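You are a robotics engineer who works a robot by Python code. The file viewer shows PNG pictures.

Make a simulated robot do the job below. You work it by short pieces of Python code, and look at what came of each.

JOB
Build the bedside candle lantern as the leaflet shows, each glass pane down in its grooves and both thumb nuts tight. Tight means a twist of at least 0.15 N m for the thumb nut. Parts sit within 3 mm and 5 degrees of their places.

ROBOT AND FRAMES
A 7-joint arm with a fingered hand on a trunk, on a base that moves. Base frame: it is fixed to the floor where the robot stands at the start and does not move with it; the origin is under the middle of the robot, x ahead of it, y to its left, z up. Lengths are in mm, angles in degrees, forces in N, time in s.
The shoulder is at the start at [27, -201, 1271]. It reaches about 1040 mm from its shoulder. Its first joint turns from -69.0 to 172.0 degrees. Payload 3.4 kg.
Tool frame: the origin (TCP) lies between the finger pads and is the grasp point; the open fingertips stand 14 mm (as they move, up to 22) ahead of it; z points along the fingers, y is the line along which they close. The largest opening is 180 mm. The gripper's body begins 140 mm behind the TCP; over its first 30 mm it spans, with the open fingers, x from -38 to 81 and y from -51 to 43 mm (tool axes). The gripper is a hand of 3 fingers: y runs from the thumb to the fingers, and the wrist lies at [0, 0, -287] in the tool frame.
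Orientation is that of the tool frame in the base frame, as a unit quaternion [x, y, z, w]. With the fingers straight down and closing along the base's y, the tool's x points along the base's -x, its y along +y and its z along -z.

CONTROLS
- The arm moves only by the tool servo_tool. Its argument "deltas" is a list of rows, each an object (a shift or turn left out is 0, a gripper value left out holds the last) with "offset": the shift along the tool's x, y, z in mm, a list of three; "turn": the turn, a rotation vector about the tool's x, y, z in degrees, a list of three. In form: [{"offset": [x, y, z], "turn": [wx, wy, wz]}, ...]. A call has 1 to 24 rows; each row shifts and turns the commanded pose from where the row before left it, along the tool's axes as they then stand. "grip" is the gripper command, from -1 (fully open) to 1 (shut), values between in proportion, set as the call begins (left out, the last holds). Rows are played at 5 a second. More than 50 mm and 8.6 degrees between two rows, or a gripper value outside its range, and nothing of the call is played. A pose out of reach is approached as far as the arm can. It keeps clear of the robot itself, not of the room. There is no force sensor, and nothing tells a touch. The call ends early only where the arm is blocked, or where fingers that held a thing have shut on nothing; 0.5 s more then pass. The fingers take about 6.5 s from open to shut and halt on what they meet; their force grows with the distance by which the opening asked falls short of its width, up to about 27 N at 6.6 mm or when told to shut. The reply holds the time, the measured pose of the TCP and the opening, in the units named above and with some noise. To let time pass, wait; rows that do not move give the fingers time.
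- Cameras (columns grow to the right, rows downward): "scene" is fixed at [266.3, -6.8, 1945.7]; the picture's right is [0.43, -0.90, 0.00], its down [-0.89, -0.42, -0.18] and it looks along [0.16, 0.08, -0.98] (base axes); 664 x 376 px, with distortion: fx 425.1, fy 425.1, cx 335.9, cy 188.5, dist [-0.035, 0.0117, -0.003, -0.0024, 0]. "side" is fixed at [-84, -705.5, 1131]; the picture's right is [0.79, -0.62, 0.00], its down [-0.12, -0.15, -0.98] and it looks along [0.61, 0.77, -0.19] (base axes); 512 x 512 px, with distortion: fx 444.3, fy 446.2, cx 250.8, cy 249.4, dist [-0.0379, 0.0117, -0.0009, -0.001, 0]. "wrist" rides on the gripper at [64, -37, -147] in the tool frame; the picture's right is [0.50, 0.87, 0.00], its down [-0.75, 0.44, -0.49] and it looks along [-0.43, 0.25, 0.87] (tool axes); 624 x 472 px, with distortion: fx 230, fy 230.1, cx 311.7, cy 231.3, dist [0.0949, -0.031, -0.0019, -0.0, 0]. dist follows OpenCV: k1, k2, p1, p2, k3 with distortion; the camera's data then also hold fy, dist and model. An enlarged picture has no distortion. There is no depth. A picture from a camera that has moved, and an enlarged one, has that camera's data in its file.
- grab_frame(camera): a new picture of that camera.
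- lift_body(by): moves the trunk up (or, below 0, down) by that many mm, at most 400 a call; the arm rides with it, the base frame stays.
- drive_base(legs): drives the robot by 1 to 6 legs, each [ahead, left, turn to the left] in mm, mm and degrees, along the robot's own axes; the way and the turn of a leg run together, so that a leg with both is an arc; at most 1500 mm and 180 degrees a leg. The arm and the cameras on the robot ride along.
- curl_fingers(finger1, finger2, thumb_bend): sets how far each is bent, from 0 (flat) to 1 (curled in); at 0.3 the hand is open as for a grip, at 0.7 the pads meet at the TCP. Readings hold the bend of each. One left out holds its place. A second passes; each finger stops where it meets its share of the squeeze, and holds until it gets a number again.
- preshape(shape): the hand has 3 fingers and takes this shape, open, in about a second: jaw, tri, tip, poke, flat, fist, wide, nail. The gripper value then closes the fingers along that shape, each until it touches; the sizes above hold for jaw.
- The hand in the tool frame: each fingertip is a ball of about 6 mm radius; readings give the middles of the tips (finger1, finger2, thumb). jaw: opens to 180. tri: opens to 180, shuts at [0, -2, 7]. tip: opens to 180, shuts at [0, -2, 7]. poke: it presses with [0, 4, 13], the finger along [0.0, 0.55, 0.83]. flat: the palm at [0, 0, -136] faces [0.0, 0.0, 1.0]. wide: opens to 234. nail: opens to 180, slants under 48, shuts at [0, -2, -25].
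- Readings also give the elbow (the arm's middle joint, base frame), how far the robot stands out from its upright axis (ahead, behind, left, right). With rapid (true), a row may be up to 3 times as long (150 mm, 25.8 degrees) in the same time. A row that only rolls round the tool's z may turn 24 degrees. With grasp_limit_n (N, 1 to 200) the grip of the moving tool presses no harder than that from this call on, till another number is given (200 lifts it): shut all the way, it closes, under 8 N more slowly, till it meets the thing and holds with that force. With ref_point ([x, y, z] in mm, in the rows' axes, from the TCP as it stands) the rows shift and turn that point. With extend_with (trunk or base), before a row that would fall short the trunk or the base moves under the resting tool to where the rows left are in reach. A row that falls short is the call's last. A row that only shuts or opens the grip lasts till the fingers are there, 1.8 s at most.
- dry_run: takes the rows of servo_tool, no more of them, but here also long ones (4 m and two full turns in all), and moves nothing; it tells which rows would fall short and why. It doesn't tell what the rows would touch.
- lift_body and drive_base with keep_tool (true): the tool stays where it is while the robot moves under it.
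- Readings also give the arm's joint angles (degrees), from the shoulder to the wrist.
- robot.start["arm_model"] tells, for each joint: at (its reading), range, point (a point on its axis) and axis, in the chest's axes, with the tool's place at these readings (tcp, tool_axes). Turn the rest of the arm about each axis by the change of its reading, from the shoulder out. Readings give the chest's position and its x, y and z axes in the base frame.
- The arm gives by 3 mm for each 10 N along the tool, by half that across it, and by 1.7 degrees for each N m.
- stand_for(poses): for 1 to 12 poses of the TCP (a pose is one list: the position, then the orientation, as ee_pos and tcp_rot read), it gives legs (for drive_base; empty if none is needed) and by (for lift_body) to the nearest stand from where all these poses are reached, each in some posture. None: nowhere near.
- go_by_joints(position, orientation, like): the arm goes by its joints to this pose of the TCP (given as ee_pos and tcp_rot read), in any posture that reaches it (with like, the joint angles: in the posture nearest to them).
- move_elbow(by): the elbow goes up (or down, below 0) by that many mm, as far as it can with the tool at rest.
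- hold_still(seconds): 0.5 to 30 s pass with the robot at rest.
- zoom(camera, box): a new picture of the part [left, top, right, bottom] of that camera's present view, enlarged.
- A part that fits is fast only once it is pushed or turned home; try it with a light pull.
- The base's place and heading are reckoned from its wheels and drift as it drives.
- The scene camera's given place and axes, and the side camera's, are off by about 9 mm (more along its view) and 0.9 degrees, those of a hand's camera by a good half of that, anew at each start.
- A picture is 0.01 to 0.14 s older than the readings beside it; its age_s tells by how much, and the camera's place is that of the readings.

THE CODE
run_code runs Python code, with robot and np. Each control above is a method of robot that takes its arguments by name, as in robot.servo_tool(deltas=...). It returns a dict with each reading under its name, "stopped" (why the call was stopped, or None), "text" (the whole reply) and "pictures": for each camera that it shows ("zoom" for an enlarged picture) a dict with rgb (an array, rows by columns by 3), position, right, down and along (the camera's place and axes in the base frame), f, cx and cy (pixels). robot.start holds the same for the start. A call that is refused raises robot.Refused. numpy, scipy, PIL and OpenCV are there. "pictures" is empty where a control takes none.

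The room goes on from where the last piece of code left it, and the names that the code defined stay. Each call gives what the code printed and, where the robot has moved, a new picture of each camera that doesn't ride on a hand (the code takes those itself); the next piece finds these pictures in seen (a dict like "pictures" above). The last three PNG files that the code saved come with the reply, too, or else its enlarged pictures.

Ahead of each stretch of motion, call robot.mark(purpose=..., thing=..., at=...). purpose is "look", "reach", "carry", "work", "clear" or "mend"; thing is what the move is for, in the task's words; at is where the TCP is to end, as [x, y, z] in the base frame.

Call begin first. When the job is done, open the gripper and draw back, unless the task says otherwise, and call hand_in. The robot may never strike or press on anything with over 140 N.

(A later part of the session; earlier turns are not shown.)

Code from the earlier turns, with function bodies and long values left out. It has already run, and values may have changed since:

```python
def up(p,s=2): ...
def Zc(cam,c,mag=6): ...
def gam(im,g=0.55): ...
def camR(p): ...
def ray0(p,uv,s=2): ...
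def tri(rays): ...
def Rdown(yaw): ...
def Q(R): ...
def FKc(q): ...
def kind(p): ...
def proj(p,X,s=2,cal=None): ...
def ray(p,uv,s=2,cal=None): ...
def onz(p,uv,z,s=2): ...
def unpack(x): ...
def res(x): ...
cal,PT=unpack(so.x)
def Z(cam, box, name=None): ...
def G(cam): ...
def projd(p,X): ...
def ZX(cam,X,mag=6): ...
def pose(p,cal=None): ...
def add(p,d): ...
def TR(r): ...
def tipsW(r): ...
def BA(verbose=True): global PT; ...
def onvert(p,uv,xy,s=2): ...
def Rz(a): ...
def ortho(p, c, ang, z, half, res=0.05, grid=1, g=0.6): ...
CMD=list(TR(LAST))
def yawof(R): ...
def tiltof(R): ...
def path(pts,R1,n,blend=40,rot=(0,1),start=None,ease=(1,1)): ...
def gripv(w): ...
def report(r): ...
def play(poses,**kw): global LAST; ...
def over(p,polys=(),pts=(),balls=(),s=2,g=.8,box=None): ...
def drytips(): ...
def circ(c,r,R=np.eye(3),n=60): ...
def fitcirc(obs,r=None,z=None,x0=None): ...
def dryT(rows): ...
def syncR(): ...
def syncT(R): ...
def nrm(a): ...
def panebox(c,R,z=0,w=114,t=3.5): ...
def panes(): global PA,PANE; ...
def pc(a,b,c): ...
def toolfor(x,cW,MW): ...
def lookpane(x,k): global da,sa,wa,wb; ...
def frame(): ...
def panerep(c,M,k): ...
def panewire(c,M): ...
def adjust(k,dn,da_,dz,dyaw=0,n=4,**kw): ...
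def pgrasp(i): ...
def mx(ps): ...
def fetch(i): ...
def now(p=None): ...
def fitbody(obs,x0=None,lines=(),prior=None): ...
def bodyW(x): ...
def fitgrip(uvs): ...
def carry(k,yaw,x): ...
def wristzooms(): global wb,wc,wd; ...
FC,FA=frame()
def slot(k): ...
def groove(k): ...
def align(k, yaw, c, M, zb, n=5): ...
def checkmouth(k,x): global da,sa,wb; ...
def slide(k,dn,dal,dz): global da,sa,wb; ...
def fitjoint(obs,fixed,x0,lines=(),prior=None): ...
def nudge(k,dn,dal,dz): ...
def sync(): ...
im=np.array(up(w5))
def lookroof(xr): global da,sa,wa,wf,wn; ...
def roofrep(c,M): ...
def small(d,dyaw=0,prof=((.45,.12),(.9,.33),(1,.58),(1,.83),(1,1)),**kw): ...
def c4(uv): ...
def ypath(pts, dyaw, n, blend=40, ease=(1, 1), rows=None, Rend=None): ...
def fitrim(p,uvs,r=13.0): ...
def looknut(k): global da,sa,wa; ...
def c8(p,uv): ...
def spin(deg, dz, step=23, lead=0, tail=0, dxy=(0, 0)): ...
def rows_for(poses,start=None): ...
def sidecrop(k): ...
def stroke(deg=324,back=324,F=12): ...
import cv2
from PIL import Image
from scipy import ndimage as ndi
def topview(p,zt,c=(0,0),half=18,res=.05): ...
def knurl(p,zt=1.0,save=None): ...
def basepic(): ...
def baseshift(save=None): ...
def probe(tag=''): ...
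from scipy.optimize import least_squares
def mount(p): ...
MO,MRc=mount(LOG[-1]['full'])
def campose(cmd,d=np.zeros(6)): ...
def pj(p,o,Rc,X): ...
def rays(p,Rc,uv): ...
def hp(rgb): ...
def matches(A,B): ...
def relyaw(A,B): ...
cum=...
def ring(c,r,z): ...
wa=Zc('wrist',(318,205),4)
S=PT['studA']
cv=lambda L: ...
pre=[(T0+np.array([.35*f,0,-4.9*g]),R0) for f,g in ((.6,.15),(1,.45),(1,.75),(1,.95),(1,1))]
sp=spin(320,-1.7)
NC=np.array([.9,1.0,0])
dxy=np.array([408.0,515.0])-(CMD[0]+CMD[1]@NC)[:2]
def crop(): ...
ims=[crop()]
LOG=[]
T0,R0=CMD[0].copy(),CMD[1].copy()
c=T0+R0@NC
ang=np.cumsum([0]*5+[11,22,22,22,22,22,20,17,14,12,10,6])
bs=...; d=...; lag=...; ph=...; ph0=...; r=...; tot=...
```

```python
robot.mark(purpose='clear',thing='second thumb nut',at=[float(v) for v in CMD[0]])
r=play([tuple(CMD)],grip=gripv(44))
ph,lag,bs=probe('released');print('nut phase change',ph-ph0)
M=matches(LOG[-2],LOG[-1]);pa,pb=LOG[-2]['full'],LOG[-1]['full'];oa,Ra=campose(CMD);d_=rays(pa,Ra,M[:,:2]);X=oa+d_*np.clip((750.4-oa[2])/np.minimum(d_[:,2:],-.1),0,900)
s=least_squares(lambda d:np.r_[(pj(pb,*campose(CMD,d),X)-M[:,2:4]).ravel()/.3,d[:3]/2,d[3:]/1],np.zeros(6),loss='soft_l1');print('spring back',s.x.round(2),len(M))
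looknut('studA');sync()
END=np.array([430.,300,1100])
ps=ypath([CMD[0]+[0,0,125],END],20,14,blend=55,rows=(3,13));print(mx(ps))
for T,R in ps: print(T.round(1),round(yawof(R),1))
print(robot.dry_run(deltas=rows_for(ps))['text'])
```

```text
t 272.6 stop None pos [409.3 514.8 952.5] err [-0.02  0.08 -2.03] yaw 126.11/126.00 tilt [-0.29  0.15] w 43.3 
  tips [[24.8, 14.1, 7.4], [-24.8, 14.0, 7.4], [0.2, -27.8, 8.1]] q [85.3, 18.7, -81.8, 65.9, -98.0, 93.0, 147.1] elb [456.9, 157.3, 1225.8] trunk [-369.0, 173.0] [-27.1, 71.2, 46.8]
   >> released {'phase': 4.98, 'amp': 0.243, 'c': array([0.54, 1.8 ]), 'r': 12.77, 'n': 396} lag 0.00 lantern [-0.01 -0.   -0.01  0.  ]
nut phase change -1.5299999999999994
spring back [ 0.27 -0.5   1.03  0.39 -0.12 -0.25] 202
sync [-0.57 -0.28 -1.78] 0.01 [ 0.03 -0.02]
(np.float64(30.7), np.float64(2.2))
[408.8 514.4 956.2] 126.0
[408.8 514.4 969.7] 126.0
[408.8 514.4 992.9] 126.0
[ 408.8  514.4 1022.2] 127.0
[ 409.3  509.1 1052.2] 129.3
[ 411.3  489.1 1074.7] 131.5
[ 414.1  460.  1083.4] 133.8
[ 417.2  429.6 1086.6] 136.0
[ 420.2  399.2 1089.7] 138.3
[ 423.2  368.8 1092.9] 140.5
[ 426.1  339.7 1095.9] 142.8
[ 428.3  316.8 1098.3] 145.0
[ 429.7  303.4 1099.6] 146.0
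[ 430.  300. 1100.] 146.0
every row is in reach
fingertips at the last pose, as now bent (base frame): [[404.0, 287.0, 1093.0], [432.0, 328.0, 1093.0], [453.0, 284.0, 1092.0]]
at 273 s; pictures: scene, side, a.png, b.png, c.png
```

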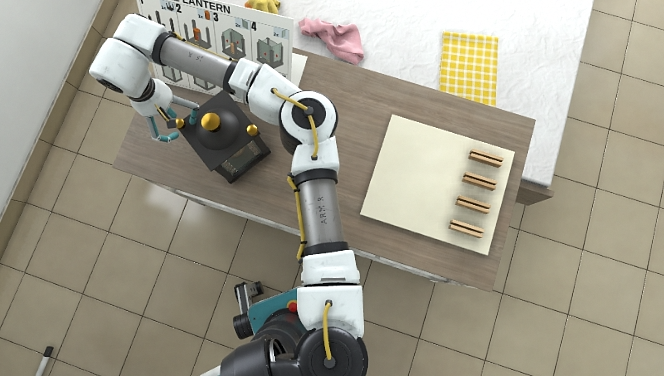

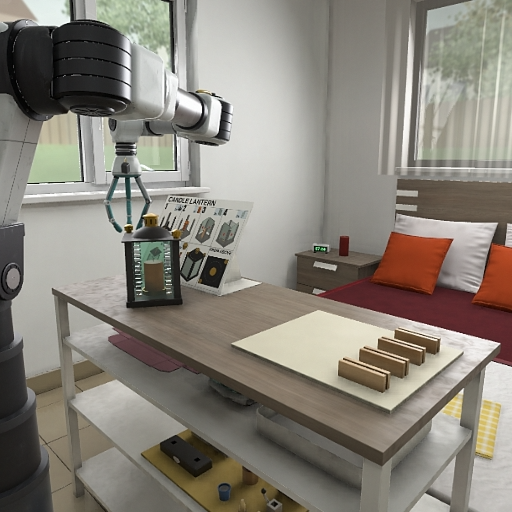

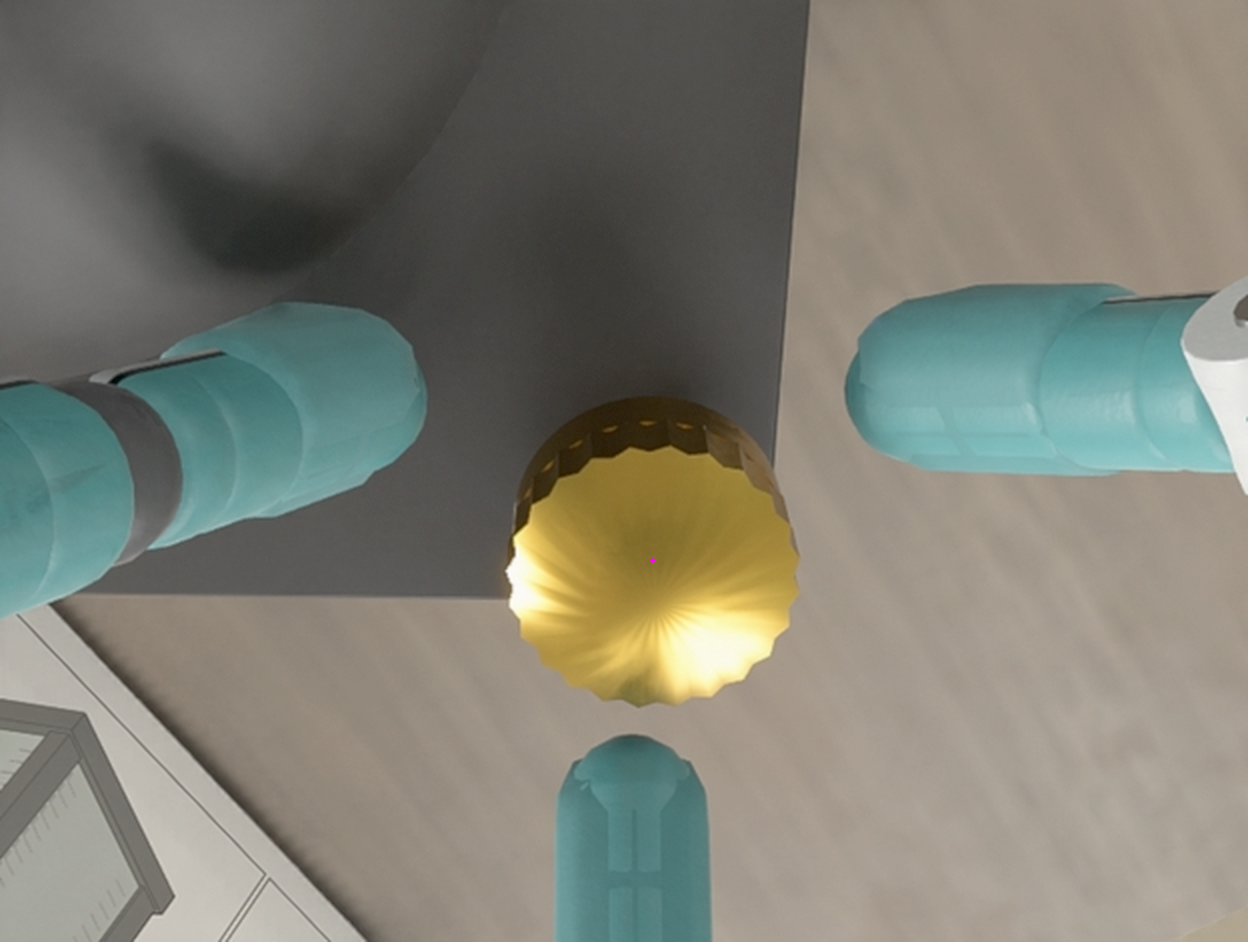

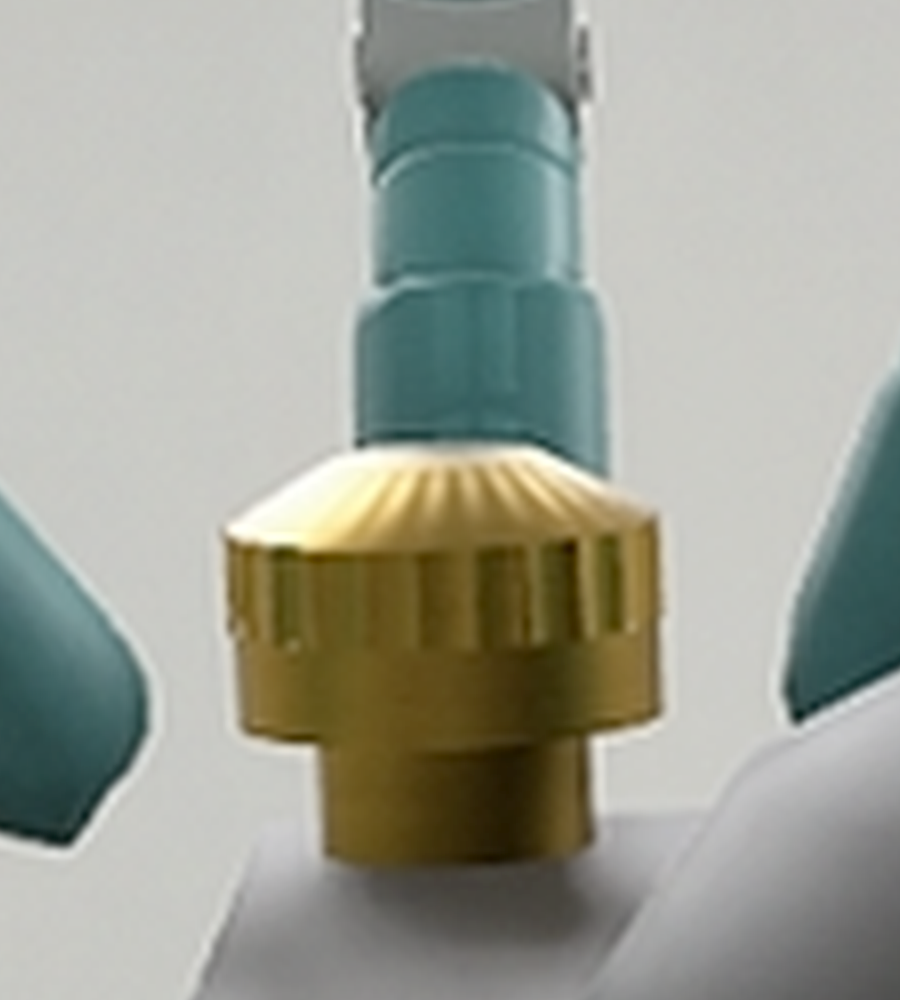

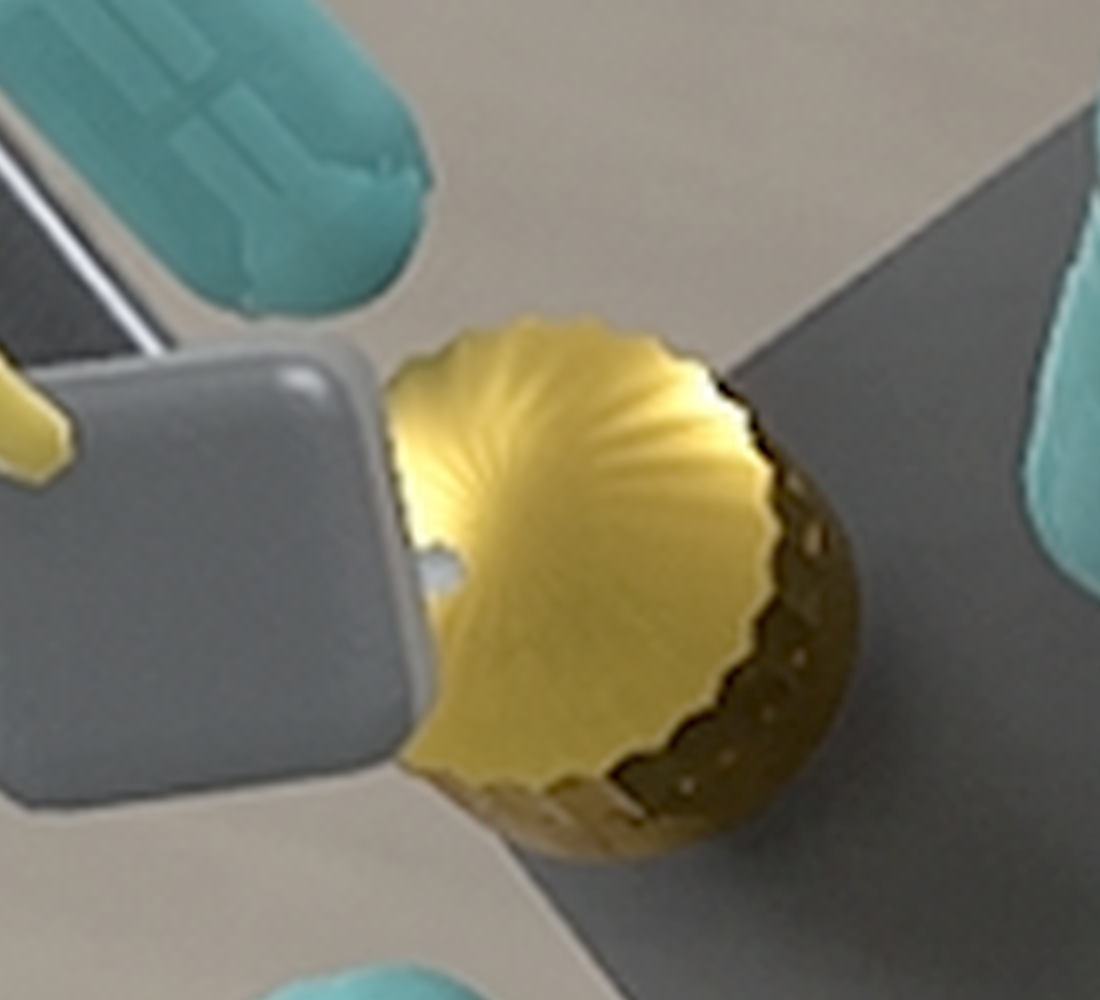

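```python
def edge(p,a,b,w=7,n=60):
    g=cv2.GaussianBlur(cv2.cvtColor(p['rgb'],cv2.COLOR_RGB2GRAY).astype('f4'),(0,0),.8);a=(np.array(a)+.5)/2-.5;b=(np.array(b)+.5)/2-.5
    t=nrm(b-a);nn=np.array([-t[1],t[0]]);o=np.arange(-w/2,w/2,.05);P=[]
    for f in np.linspace(0,1,n):
        c=a+(b-a)*f;Q=c+o[:,None]*nn;v=ndi.map_coordinates(g,[Q[:,1],Q[:,0]],order=3,mode='nearest');P.append(Q[np.abs(np.gradient(v)).argmax()])
    d=rays(p,MRc,np.array(P));X=MO+d*((21-MO[2])/d[:,2:]);X=X[:,:2]-X[:,:2].mean(0);U,Sg,V=np.linalg.svd(X);return np.degrees(np.arctan2(V[0,1],V[0,0]))%180,Sg[1]/np.sqrt(n)
A,B=LOG[-2]['p'],LOG[-1]['p']
print('roof edge 1',edge(A,(821,10),(797,300)),edge(B,(808,10),(777,430)))
print('roof edge 2',edge(A,(350,618),(500,622)),edge(B,(100,594),(495,599)))
# epipolar-free fit: depth of each feature free, rotation common
def fitfree(M,pa,pb):
    oa,Ra=campose(CMD);d_=rays(pa,Ra,M[:,:2]);inv0=1/np.clip((750.4-oa[2])/np.minimum(d_[:,2],-.1),0,900)
    def res(d):
        ob,Rb=campose(CMD,d);u0=pj(pb,ob,Rb,oa+d_/inv0[:,None]);u1=pj(pb,ob,Rb,oa+d_/(inv0[:,None]+.001));e=M[:,2:4]-u0;g=u1-u0
        k=(e*g).sum(1)/((g*g).sum(1)+.1**2);return np.r_[((e-k[:,None]*g)/.1).ravel(),k,d[:3]/2]
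    return least_squares(res,s.x,loss='cauchy').x
print(fitfree(M,pa,pb).round(2))
cum=0
for A_,B_ in zip(LOG[1:-2],LOG[2:-1]):
    x,sd,n=relyaw(A_,B_);cum+=x[5];print(B_['tag'],x.round(2),'sd %.3f'%sd[5],n,'cum %.2f'%cum,'reading',round(B_['lag'],2))
im=pa['rgb'].copy()
for m in M: cv2.line(im,tuple(m[:2].astype(int)),tuple((m[:2]+(m[2:4]-m[:2])*6).astype(int)),(255,0,0),1)
Image.fromarray(np.hstack([im,pb['rgb']])).save('a.png')
```

```text
Traceback (most recent call last):
  File "code108", line 8, in <module>
    print('roof edge 1',edge(A,(821,10),(797,300)),edge(B,(808,10),(777,430)))
                        ~~~~^^^^^^^^^^^^^^^^^^^^^^
  File "code108", line 3, in edge
    t=nrm(b-a);nn=np.array([-t[1],t[0]]);o=np.arange(-w/2,w/2,.05);P=[]
  File "code27", line 3, in nrm
    def nrm(a): return np.array([np.cos(np.radians(a)),np.sin(np.radians(a)),0])
                       ~~~~~~~~^^^^^^^^^^^^^^^^^^^^^^^^^^^^^^^^^^^^^^^^^^^^^^^^^
ValueError: setting an array element with a sequence. The requested array has an inhomogeneous shape after 1 dimensions. The detected shape was (3,) + inhomogeneous part.
at 273 s; pictures: none, as the robot has not moved
```

```python
def edge(p,a,b,w=7,n=60):
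    g=cv2.GaussianBlur(cv2.cvtColor(p['rgb'],cv2.COLOR_RGB2GRAY).astype('f4'),(0,0),.8);a=(np.array(a)+.5)/2-.5;b=(np.array(b)+.5)/2-.5
    t=(b-a)/np.linalg.norm(b-a);nn=np.array([-t[1],t[0]]);o=np.arange(-w/2,w/2,.05);P=[]
    for f in np.linspace(0,1,n):
        c=a+(b-a)*f;Q=c+o[:,None]*nn;v=ndi.map_coordinates(g,[Q[:,1],Q[:,0]],order=3,mode='nearest');P.append(Q[np.abs(np.gradient(v)).argmax()])
    d=rays(p,MRc,np.array(P));X=MO+d*((21-MO[2])/d[:,2:]);X=X[:,:2]-X[:,:2].mean(0);U,Sg,V=np.linalg.svd(X);return round(np.degrees(np.arctan2(V[0,1],V[0,0]))%180,3),round(Sg[1]/np.sqrt(n),3)
A,B=LOG[-2]['p'],LOG[-1]['p']
print('roof edge 1',edge(A,(821,10),(797,300)),edge(B,(808,10),(777,430)))
print('roof edge 2',edge(A,(350,618),(500,622)),edge(B,(100,594),(495,599)))
def fitfree(M,pa,pb):
    oa,Ra=campose(CMD);d_=rays(pa,Ra,M[:,:2]);inv0=1/np.clip((750.4-oa[2])/np.minimum(d_[:,2],-.1),0,900)
    def res(d):
        ob,Rb=campose(CMD,d);u0=pj(pb,ob,Rb,oa+d_/inv0[:,None]);u1=pj(pb,ob,Rb,oa+d_/(inv0[:,None]+.001));e=M[:,2:4]-u0;g=u1-u0
        k=(e*g).sum(1)/((g*g).sum(1)+.1**2);return np.r_[((e-k[:,None]*g)/.1).ravel(),k,d[:3]/2]
    return least_squares(res,s.x,loss='cauchy').x
print(fitfree(M,pa,pb).round(2))
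cum=0
for A_,B_ in zip(LOG[1:-2],LOG[2:-1]):
    x,sd,n=relyaw(A_,B_);cum+=x[5];print(B_['tag'],x.round(2),'sd %.3f'%sd[5],n,'cum %.2f'%cum,'reading',round(B_['lag'],2))
im=pa['rgb'].copy()
for m in M: cv2.line(im,tuple(map(int,m[:2])),tuple(map(int,m[:2]+(m[2:4]-m[:2])*6)),(255,0,0),1)
Image.fromarray(np.hstack([im,pb['rgb']])).save('a.png')
```

```text
roof edge 1 (np.float64(151.86), np.float64(0.014)) (np.float64(151.231), np.float64(0.012))
roof edge 2 (np.float64(61.482), np.float64(0.04)) (np.float64(61.017), np.float64(0.04))
[-0.18 -1.73 -1.16  0.62 -0.42 -0.18]
212.5 [ 0.5  -0.1   0.32  0.15  0.19  0.41] sd 0.022 128 cum 0.41 reading 0.04
225.0 [ 0.05 -0.02  0.11  0.3  -0.05 -0.33] sd 0.036 112 cum 0.07 reading -0.2
237.5 [ 0.2  -0.16  0.3  -0.02 -0.03  0.32] sd 0.045 121 cum 0.39 reading 0.16
250.0 [ 0.22 -0.27  0.15  0.04 -0.07 -0.07] sd 0.047 111 cum 0.32 reading 0.14
262.5 [ 0.59 -0.76 -1.9  -0.23 -0.01  0.16] sd 0.024 62 cum 0.48 reading -0.04
275.0 [ 0.12 -0.47  0.48 -0.26  0.06  0.03] sd 0.025 64 cum 0.51 reading 0.23
287.5 [ 0.02  0.29 -0.4  -0.01 -0.1   0.19] sd 0.032 75 cum 0.70 reading 0.46
300.0 [ 0.01 -0.08  0.76  0.28 -0.01  0.2 ] sd 0.036 62 cum 0.89 reading 0.73
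at 273 s; pictures: a.png
```

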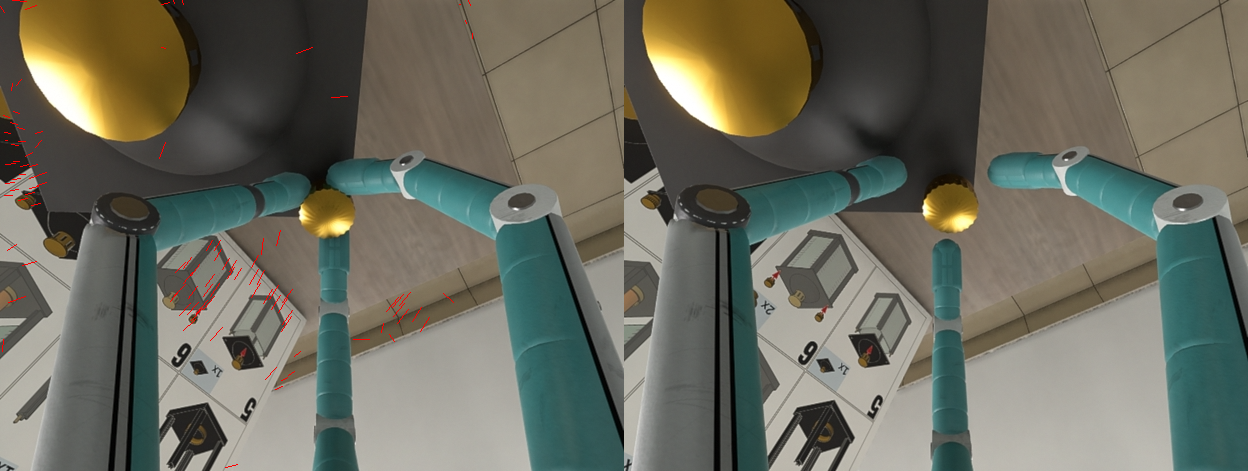

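```python
END=np.array([425.,220,1090])
ps=ypath([CMD[0]+[0,0,125],END],0,15,blend=55,rows=(3,13));print(mx(ps))
robot.mark(purpose='clear',thing='lantern',at=[float(v) for v in END])
r=play(ps)
C=np.array([FC[0],FC[1],870.])
p=ZX('side',C,4.4);over(p,g=.75,s=2).save('a.png')
p=ZX('scene',C,3.4);over(p,g=.7,s=2).save('b.png')
p=Zc('scene',(222,56),3.2);over(p,s=2).save('c.png')
print(baseshift())
```

```text
(np.float64(35.5), np.float64(0.0))
t 276.3 stop None pos [ 424.1  220.2 1089.6] err [-0.9  0.2 -0.4] yaw 126.00/126.01 tilt [ 0.04 -0.11] w 43.5 
  tips [[24.8, 14.1, 7.4], [-24.9, 14.0, 6.4], [0.2, -27.8, 8.1]] q [99.1, 60.7, -81.0, 113.0, -80.6, 103.0, 154.3] elb [513.4, -110.1, 1295.8] trunk [-369.0, 173.0] [-27.2, 71.2, 46.8]
[[-0.    0.01]
 [-0.01  0.01]]
at 276 s; pictures: scene, side, a.png, b.png, c.png
```

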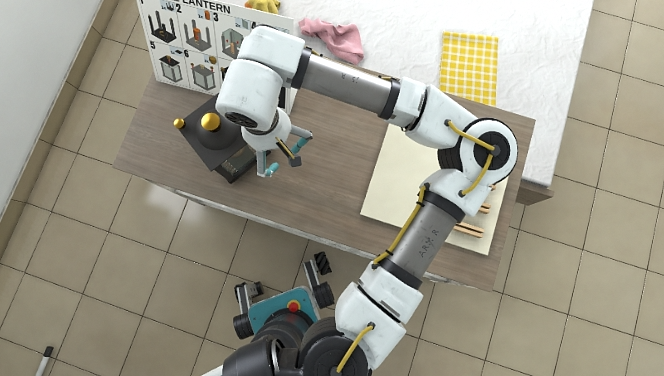

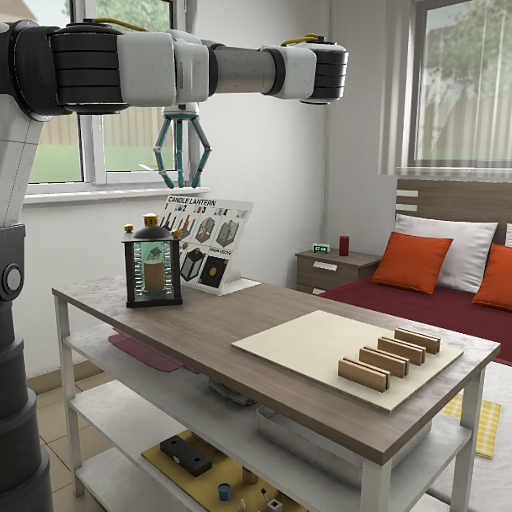

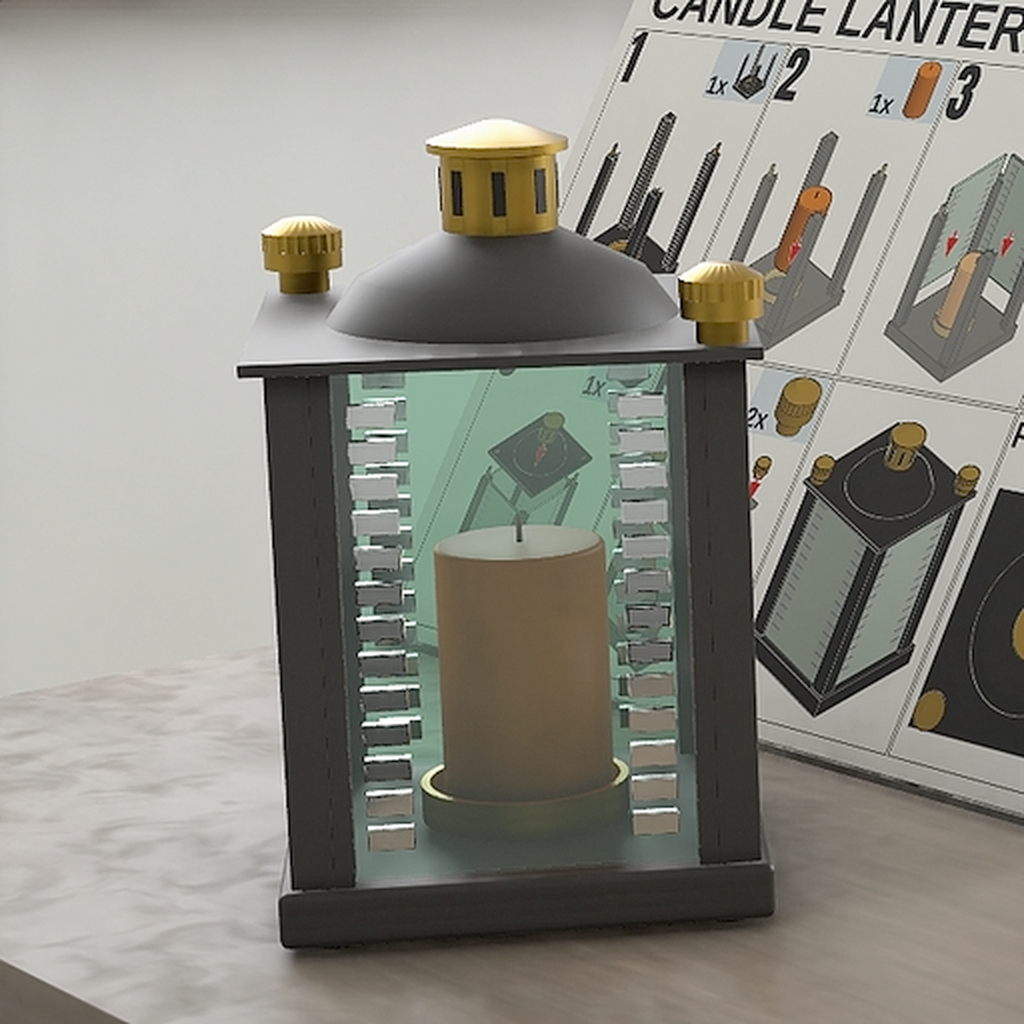

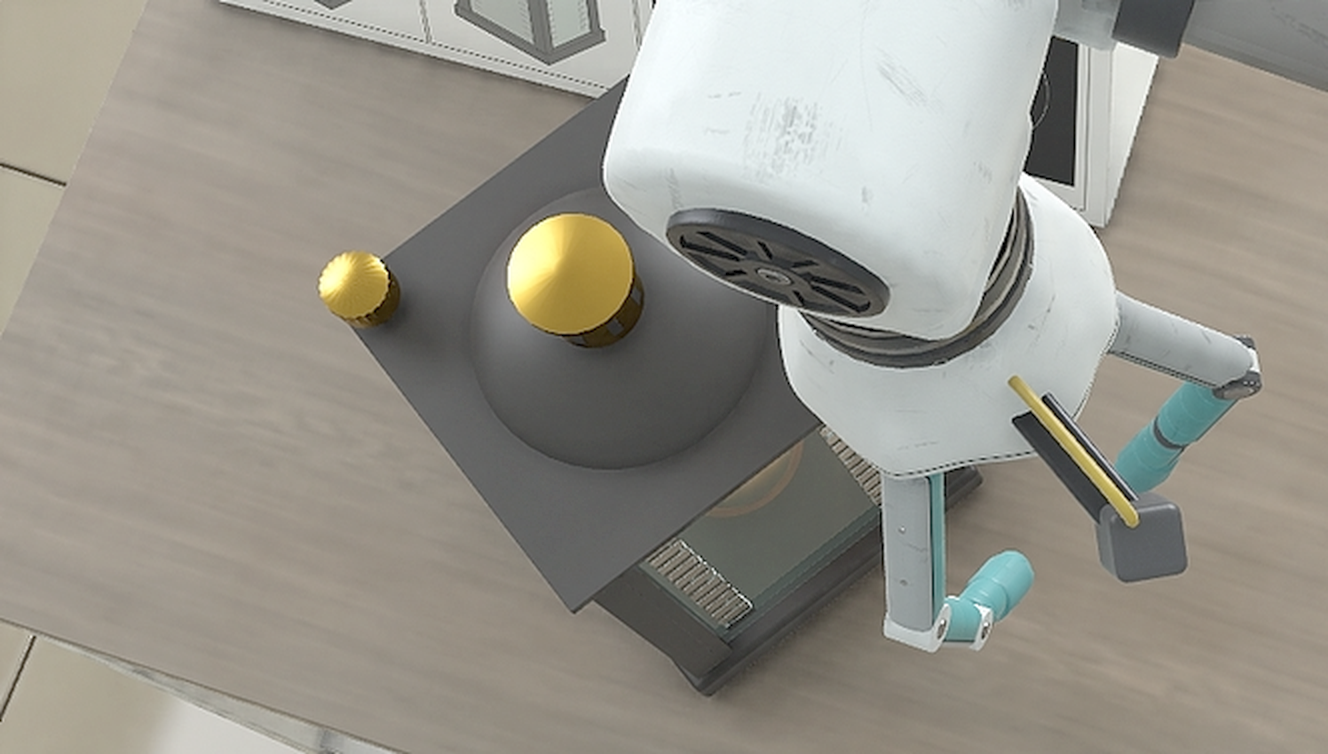

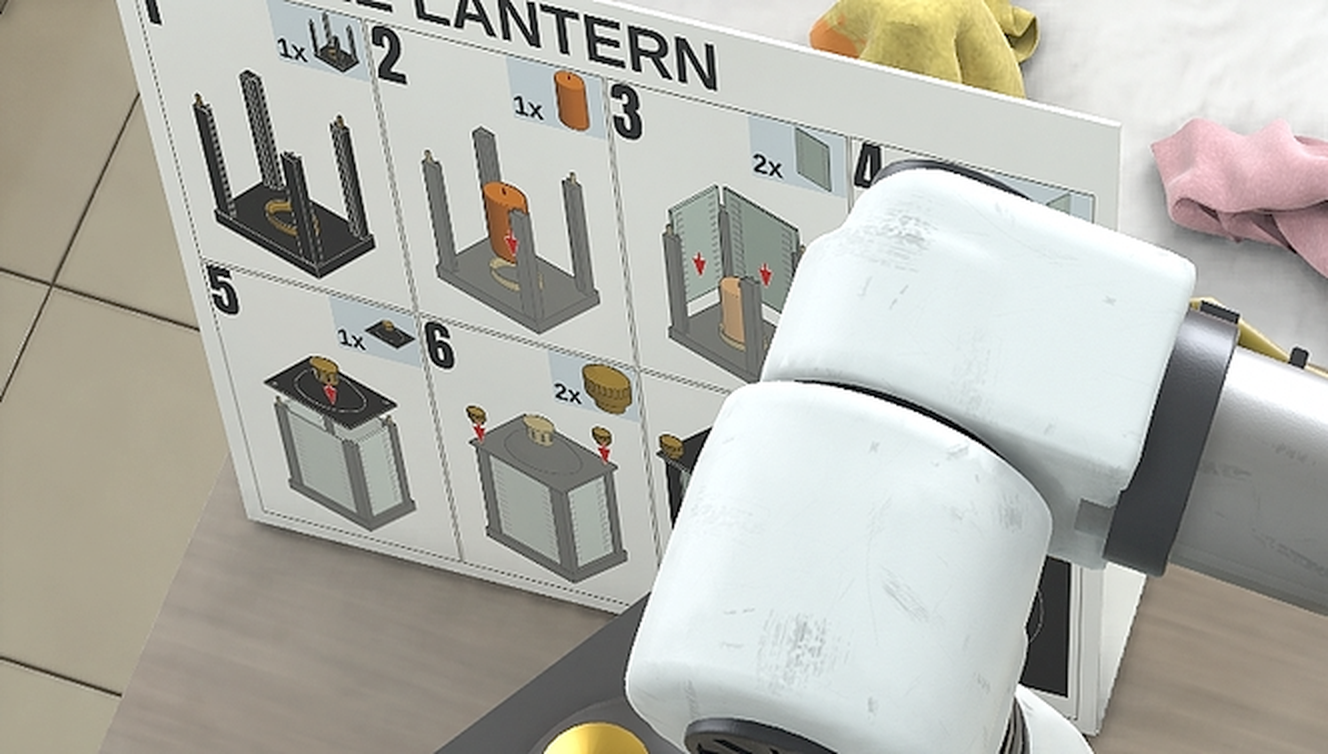

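```python
ims=[]
for k in ('studA','studB'):
    p=ZX('side',PT[k],6);u=proj(p,PT[k],8).astype(int);ims.append(np.array(over(p,g=.75,s=8,box=(u[0]-350,u[1]-300,u[0]+350,u[1]+400))))
Image.fromarray(np.hstack(ims)).save('a.png')
```

```text
at 276 s; pictures: a.png
```

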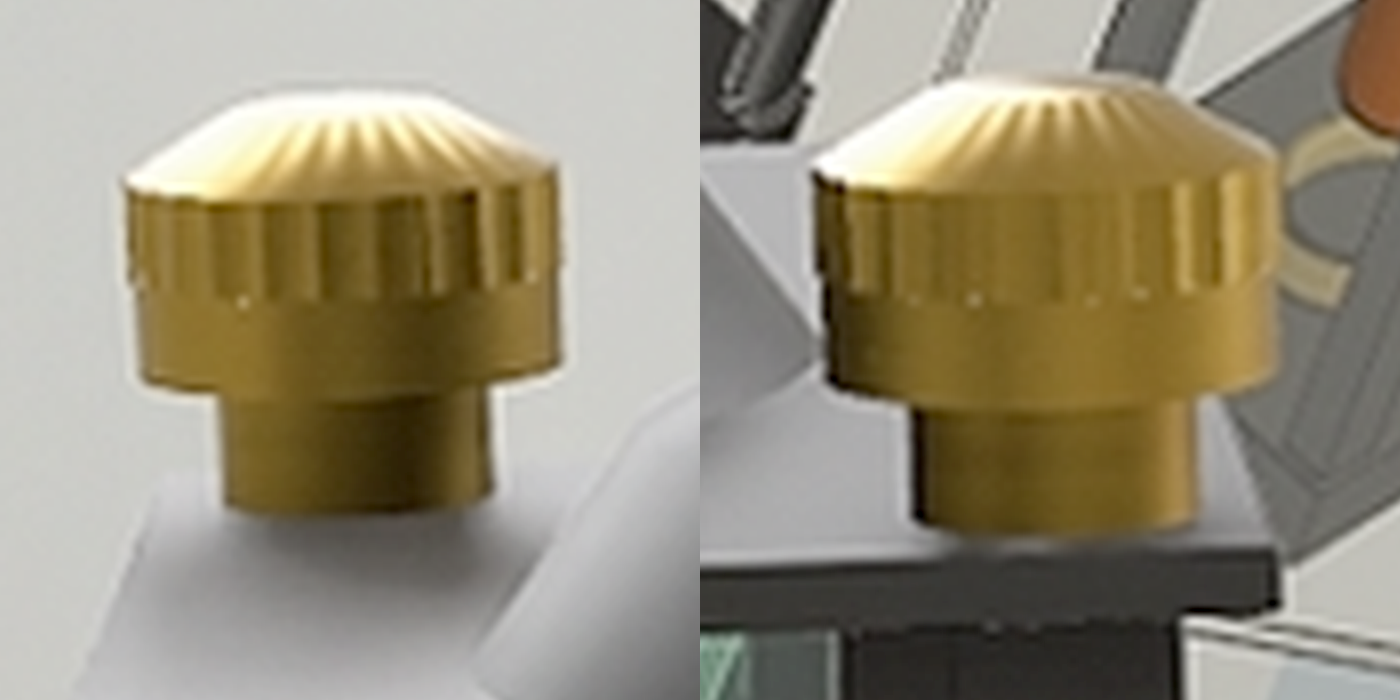

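Request:
hand_in()

```text
Handed in.
```

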